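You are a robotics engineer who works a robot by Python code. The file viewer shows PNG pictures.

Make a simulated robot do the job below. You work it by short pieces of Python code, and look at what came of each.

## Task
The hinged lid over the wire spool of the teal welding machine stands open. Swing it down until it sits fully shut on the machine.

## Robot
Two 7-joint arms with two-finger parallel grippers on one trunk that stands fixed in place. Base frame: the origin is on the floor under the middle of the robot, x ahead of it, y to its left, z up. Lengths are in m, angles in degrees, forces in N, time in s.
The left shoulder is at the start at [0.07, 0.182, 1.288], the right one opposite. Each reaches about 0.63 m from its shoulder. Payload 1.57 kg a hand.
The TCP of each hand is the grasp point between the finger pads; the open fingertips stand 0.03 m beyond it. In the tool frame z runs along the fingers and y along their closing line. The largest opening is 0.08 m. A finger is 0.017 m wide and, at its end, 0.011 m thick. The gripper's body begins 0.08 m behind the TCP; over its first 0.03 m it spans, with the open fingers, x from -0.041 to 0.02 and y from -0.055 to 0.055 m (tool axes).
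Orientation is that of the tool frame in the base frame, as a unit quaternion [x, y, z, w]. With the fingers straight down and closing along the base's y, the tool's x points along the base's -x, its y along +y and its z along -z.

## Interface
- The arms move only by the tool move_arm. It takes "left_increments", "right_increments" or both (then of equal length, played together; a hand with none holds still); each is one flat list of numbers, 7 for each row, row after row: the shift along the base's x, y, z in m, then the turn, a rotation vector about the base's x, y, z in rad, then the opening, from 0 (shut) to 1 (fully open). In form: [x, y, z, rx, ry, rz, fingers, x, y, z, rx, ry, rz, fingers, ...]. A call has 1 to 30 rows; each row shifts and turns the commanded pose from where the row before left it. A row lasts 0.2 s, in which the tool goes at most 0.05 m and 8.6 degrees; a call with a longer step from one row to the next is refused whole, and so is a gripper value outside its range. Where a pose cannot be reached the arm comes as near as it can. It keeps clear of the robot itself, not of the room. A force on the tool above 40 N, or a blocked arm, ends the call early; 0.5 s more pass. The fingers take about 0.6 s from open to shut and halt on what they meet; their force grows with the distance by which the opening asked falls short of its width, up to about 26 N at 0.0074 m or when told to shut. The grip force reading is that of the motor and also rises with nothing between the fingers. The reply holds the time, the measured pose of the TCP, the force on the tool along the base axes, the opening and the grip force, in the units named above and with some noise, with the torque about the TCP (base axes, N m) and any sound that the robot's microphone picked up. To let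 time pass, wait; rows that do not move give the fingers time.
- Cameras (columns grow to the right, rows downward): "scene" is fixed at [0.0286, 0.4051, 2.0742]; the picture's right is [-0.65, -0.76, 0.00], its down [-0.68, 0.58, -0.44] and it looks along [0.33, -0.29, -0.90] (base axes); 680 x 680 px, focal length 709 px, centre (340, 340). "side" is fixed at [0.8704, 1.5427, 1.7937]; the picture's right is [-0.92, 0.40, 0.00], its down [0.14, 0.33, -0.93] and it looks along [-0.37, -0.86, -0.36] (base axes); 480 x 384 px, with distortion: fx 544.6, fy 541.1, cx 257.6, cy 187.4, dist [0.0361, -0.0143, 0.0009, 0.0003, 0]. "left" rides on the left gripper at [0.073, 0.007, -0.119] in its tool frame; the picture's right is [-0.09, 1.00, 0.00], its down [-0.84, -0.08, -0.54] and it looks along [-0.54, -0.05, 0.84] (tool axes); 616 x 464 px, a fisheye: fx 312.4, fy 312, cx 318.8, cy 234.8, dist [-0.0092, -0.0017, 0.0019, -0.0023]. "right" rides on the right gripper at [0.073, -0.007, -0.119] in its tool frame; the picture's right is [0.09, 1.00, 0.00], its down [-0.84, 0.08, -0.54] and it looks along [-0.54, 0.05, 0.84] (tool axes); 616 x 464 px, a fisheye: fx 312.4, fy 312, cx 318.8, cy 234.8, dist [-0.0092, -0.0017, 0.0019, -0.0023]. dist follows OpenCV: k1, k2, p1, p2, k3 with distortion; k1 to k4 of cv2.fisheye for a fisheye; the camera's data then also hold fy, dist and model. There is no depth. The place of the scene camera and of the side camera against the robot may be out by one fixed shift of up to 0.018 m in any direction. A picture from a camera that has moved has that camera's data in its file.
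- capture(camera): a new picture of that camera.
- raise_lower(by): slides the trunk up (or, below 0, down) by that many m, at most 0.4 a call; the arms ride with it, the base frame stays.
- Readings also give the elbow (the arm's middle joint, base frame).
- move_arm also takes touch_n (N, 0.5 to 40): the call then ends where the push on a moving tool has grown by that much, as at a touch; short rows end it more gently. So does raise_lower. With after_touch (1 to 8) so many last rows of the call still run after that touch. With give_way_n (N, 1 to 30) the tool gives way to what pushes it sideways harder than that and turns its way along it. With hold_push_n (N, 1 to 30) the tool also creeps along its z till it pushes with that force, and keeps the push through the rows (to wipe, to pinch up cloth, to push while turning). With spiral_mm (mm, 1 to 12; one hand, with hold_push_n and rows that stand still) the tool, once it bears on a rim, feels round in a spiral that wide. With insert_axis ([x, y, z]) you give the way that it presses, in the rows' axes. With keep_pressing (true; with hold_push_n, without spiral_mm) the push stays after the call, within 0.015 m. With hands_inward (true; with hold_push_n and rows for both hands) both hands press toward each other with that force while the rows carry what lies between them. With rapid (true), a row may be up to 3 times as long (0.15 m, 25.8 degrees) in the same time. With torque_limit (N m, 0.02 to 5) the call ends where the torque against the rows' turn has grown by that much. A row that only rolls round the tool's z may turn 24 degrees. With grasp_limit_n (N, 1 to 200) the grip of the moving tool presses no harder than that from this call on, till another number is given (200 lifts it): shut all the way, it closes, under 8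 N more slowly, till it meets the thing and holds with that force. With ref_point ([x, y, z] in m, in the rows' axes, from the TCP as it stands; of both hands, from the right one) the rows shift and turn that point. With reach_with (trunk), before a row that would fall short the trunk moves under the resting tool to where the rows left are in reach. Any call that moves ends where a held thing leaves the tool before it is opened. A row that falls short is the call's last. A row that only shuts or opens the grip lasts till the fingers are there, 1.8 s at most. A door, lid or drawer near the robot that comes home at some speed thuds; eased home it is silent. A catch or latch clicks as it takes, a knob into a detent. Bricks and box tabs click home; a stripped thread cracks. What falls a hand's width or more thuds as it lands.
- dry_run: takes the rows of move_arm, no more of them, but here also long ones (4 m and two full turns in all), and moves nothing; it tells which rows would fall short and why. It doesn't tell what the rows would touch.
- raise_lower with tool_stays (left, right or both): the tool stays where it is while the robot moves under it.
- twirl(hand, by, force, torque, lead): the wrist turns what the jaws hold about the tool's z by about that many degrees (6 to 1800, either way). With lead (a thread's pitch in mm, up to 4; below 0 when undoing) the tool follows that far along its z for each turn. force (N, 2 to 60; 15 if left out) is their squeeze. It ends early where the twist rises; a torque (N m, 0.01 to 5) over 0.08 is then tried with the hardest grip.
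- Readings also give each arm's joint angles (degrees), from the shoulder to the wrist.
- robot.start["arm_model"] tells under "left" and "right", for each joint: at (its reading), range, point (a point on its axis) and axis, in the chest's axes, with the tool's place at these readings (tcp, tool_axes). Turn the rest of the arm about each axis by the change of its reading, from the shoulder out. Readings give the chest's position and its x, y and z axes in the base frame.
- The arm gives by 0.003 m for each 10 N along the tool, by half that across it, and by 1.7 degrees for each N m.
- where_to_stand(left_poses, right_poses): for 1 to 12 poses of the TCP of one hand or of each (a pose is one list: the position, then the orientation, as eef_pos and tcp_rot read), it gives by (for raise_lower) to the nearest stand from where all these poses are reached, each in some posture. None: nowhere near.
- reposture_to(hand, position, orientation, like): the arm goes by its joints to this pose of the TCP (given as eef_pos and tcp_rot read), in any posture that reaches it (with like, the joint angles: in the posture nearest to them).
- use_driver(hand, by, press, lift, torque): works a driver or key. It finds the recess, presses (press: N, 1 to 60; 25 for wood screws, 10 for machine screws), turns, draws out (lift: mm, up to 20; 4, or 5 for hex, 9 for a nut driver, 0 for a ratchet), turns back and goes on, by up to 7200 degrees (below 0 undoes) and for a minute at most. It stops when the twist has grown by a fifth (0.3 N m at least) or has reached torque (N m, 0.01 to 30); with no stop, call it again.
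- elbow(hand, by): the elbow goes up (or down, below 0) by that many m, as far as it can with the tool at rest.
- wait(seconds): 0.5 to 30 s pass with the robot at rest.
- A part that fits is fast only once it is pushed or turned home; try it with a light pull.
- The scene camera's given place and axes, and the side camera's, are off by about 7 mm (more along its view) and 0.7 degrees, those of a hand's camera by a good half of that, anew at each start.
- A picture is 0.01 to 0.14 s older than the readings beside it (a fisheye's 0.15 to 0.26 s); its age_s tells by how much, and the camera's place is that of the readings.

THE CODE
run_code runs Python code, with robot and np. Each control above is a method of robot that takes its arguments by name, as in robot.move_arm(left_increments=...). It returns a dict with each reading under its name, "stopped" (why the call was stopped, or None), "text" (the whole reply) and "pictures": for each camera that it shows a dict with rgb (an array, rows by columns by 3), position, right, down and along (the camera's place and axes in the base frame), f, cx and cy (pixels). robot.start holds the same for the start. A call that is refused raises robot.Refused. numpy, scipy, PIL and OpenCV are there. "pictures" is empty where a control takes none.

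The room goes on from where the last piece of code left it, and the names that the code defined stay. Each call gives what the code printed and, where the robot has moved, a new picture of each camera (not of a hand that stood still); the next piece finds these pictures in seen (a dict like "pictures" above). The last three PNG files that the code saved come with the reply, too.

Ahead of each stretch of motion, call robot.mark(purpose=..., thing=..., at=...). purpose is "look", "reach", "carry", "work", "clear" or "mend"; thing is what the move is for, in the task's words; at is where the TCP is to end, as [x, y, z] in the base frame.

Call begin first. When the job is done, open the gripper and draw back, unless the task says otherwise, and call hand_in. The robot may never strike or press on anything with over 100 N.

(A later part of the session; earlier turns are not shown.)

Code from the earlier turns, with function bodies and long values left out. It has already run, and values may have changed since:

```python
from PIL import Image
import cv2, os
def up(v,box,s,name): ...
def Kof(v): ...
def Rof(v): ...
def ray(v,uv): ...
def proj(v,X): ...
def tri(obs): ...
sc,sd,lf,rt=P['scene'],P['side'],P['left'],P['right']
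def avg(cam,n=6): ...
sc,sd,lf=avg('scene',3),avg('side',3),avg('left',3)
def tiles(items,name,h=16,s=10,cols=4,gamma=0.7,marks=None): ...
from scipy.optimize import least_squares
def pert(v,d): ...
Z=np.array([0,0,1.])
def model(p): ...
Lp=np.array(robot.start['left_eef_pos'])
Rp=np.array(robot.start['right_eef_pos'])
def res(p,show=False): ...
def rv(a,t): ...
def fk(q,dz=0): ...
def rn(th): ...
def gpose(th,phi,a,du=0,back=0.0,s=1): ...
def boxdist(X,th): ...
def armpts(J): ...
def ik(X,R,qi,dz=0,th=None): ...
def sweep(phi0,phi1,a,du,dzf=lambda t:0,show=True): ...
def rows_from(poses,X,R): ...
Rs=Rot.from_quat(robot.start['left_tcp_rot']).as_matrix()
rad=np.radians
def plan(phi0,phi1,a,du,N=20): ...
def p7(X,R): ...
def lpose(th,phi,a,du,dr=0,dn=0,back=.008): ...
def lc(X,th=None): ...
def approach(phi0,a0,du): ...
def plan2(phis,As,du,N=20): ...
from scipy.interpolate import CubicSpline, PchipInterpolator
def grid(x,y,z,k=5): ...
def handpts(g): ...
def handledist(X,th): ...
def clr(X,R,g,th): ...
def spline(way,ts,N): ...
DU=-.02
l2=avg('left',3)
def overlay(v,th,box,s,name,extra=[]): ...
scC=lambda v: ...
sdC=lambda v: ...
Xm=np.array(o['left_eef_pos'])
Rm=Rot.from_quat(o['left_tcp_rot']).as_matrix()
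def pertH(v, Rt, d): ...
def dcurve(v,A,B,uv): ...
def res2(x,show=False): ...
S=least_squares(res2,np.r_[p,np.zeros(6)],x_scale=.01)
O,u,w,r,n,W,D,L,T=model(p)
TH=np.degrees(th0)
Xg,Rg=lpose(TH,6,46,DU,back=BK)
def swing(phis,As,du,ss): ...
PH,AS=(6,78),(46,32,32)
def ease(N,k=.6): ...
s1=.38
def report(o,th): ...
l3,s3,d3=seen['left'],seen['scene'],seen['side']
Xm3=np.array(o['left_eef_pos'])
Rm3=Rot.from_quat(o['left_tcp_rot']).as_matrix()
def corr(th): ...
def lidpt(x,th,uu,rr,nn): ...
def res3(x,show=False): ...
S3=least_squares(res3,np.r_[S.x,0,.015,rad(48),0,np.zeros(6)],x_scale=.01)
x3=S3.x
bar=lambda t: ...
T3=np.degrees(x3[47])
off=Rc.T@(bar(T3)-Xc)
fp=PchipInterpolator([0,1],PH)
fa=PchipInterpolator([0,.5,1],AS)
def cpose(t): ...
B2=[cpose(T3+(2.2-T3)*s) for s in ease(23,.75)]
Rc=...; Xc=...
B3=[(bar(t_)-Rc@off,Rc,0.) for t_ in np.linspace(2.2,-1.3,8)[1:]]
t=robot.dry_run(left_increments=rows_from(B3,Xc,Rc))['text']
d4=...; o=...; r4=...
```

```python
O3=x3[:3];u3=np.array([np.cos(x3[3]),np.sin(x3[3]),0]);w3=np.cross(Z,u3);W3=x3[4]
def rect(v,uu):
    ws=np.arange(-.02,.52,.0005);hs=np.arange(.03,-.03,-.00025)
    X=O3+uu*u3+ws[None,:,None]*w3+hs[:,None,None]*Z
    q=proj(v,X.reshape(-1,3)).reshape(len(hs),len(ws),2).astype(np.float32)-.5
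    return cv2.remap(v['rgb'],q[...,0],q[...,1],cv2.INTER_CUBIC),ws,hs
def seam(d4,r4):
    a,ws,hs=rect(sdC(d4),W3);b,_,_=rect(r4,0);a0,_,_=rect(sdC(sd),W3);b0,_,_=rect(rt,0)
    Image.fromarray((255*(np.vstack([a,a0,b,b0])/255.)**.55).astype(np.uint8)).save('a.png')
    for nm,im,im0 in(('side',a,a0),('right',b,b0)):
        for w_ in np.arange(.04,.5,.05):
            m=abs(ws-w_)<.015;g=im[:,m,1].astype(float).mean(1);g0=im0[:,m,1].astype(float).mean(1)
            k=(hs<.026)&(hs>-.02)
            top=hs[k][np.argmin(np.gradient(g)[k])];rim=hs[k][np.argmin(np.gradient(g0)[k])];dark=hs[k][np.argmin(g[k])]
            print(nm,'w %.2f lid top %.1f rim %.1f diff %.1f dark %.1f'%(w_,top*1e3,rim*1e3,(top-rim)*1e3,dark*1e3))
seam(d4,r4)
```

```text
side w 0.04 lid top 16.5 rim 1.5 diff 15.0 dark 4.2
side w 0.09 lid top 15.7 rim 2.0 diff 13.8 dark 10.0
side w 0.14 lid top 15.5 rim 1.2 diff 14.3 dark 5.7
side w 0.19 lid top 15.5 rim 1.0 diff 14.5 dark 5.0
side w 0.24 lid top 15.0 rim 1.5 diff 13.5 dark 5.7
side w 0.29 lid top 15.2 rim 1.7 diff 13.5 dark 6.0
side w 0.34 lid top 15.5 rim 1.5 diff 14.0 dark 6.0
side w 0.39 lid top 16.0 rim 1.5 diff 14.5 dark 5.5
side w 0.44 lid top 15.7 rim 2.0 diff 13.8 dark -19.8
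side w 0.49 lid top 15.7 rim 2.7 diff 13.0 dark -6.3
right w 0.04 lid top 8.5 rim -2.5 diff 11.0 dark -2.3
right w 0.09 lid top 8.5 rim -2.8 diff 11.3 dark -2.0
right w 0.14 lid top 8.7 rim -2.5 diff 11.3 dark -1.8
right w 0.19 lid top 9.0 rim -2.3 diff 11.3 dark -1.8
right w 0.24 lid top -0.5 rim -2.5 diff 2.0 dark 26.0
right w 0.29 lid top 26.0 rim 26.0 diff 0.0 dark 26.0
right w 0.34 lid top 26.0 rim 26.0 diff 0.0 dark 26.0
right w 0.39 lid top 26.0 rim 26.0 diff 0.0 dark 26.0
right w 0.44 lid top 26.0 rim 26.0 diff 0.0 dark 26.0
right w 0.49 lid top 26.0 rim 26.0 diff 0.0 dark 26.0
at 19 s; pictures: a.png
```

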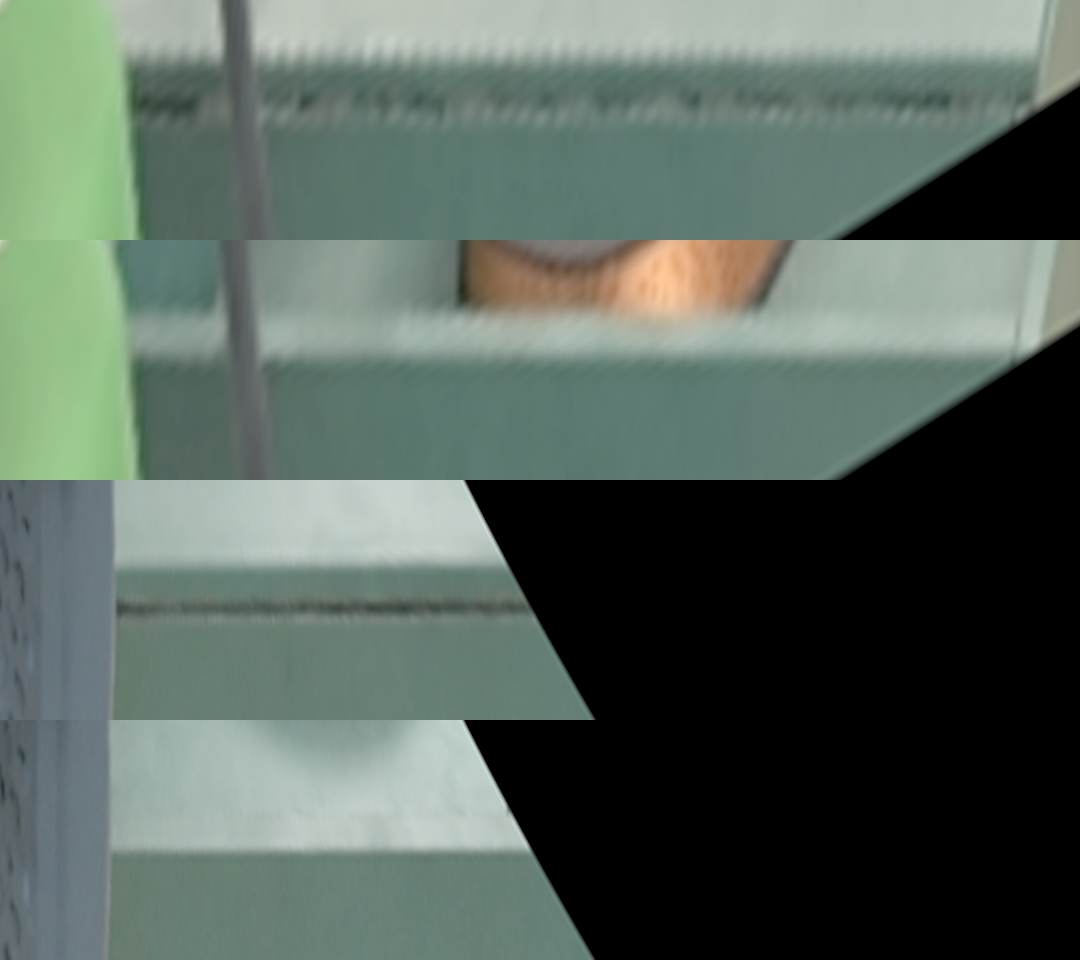

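```python
Xc=np.array(o['left_eef_pos']);zt=Rc[:,2]
dup=np.cos(rad(78))*w+np.sin(rad(78))*Z
goal=Xc+.14*dup+.02*w
C=[(Xc,Rc,.5)]+[(Xc+s*.14*dup+s*s*.02*w,Rc,float(min(1,.5+s))) for s in ease(7)]
t=robot.dry_run(left_increments=rows_from(C,Xc,Rc))['text'];print(t)
if t.startswith('every'):
    robot.mark(purpose='clear',thing='handle of the hinged lid',at=[float(x) for x in goal])
    o=robot.move_arm(left_increments=rows_from(C,Xc,Rc));print(o['text'])
    d5=avg('side',3);r5=avg('right',3);seam(d5,r5)
```

```text
every row is in reach
time: 21.4
left_eef_pos: [0.1886, 0.4685, 1.0858]
left_tcp_rot: [-0.392, 0.872, 0.013, 0.291]
left_contact_force: [-0.7, -0.6, -0.4]
left_moment: [-0.02, 0.02, -0.01]
left_width: 0.0799
left_finger_force: 0.0
left_joint angles: [75.3, 144.1, -96.8, 124.7, -94.8, 36.9, -148.2]
left_elbow: [-0.0899, 0.327, 1.3254]
right_eef_pos: [0.2593, -0.1814, 0.9805]
right_tcp_rot: [0.001, 1.0, 0.0, -0.001]
right_contact_force: [-0.3, -0.3, -0.1]
right_moment: [0.04, -0.02, -0.01]
right_width: 0.08
right_finger_force: 0.1
right_joint angles: [10.4, 39.3, -26.1, 131.7, 44.9, -115.0, 48.2]
right_elbow: [0.1235, -0.3123, 1.1193]
left joints allow a turn about the tool's z of: [20.0, -320.0]
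trunk travel left (down, up): [-0.925, 0.015]
chest position: [0.0003, 0.0021, 1.2887]
chest axes: [[1.0, 0.0, -0.0004], [0.0, 1.0, -0.0009], [0.0004, 0.0009, 1.0]]
side w 0.04 lid top 16.5 rim 1.5 diff 15.0 dark 4.5
side w 0.09 lid top 15.5 rim 2.0 diff 13.5 dark 10.0
side w 0.14 lid top 15.5 rim 1.2 diff 14.3 dark 5.7
side w 0.19 lid top 15.5 rim 1.0 diff 14.5 dark 5.0
side w 0.24 lid top 15.0 rim 1.5 diff 13.5 dark 5.7
side w 0.29 lid top 15.2 rim 1.7 diff 13.5 dark 6.0
side w 0.34 lid top 15.5 rim 1.5 diff 14.0 dark 5.7
side w 0.39 lid top 16.0 rim 1.5 diff 14.5 dark 5.5
side w 0.44 lid top 16.0 rim 2.0 diff 14.0 dark -19.8
side w 0.49 lid top 15.5 rim 2.7 diff 12.8 dark -6.3
right w 0.04 lid top -0.5 rim -2.5 diff 2.0 dark -2.0
right w 0.09 lid top 8.7 rim -2.8 diff 11.5 dark -1.8
right w 0.14 lid top 9.0 rim -2.5 diff 11.5 dark -1.5
right w 0.19 lid top 9.2 rim -2.3 diff 11.5 dark -1.5
right w 0.24 lid top -0.0 rim -2.5 diff 2.5 dark 26.0
right w 0.29 lid top 26.0 rim 26.0 diff 0.0 dark 26.0
right w 0.34 lid top 26.0 rim 26.0 diff 0.0 dark 26.0
right w 0.39 lid top 26.0 rim 26.0 diff 0.0 dark 26.0
right w 0.44 lid top 26.0 rim 26.0 diff 0.0 dark 26.0
right w 0.49 lid top 26.0 rim 26.0 diff 0.0 dark 26.0
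at 21 s; pictures: scene, left, side, a.png
```

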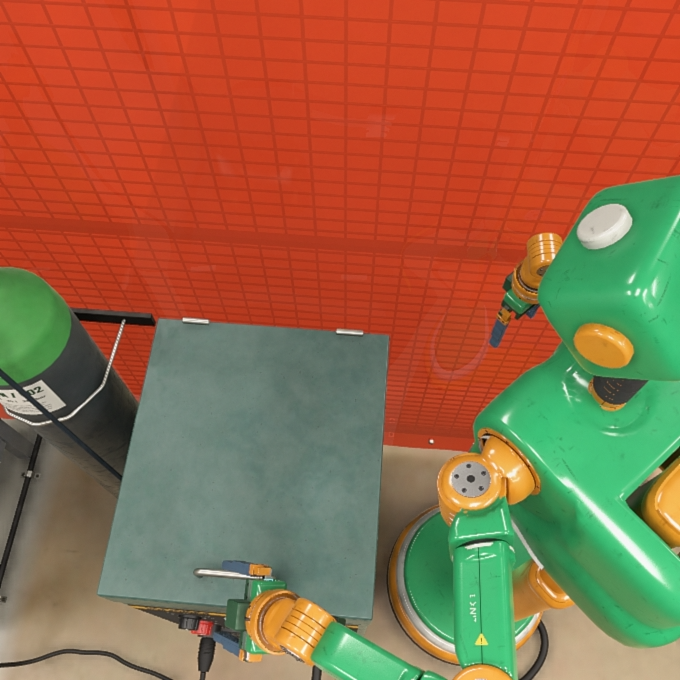

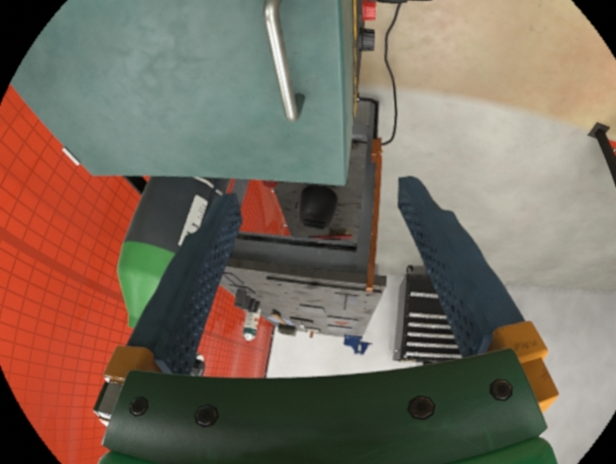

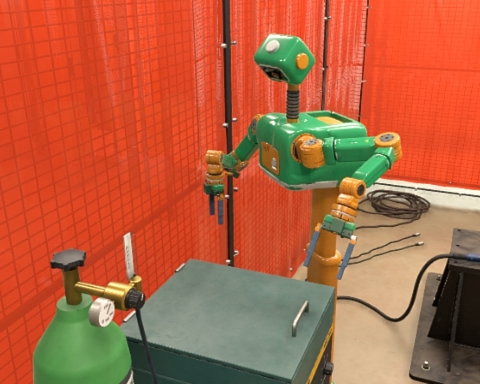

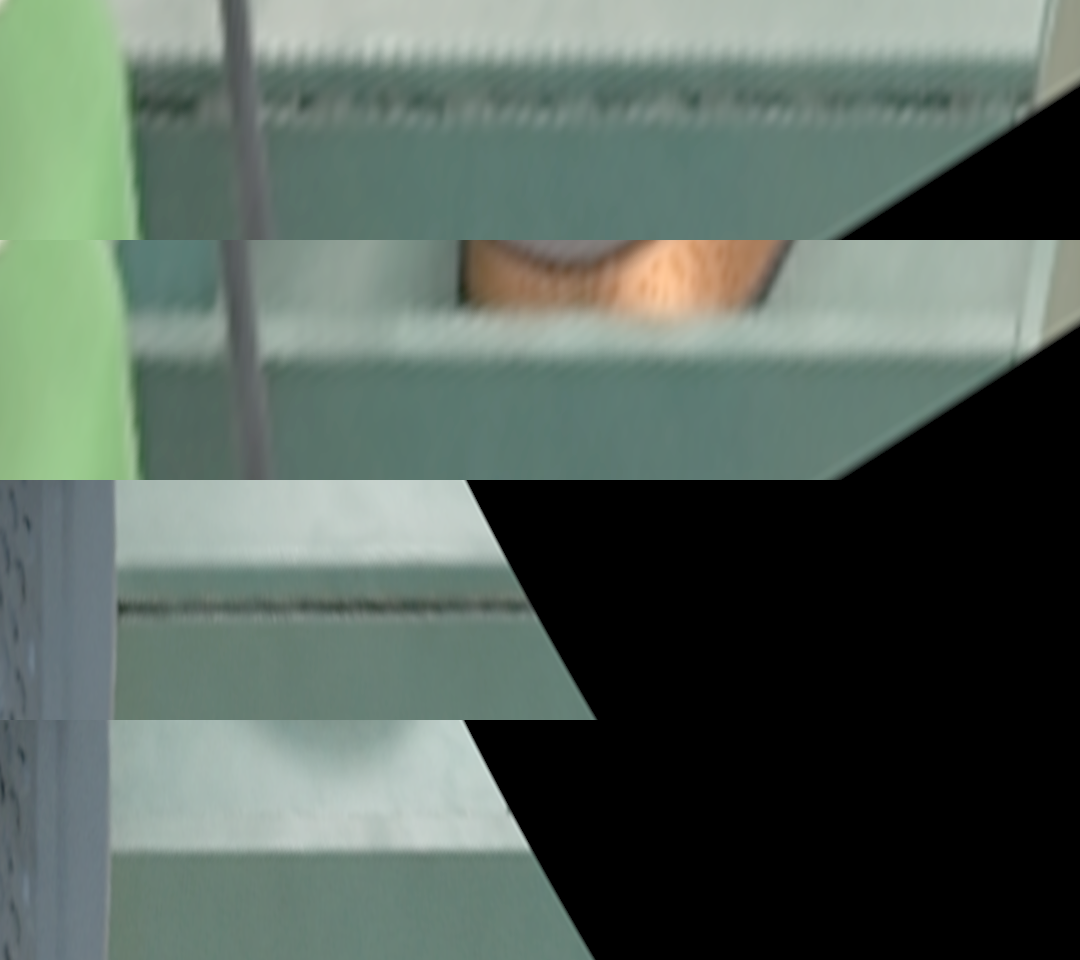

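Request:
hand_in()

```text
Handed in.
```

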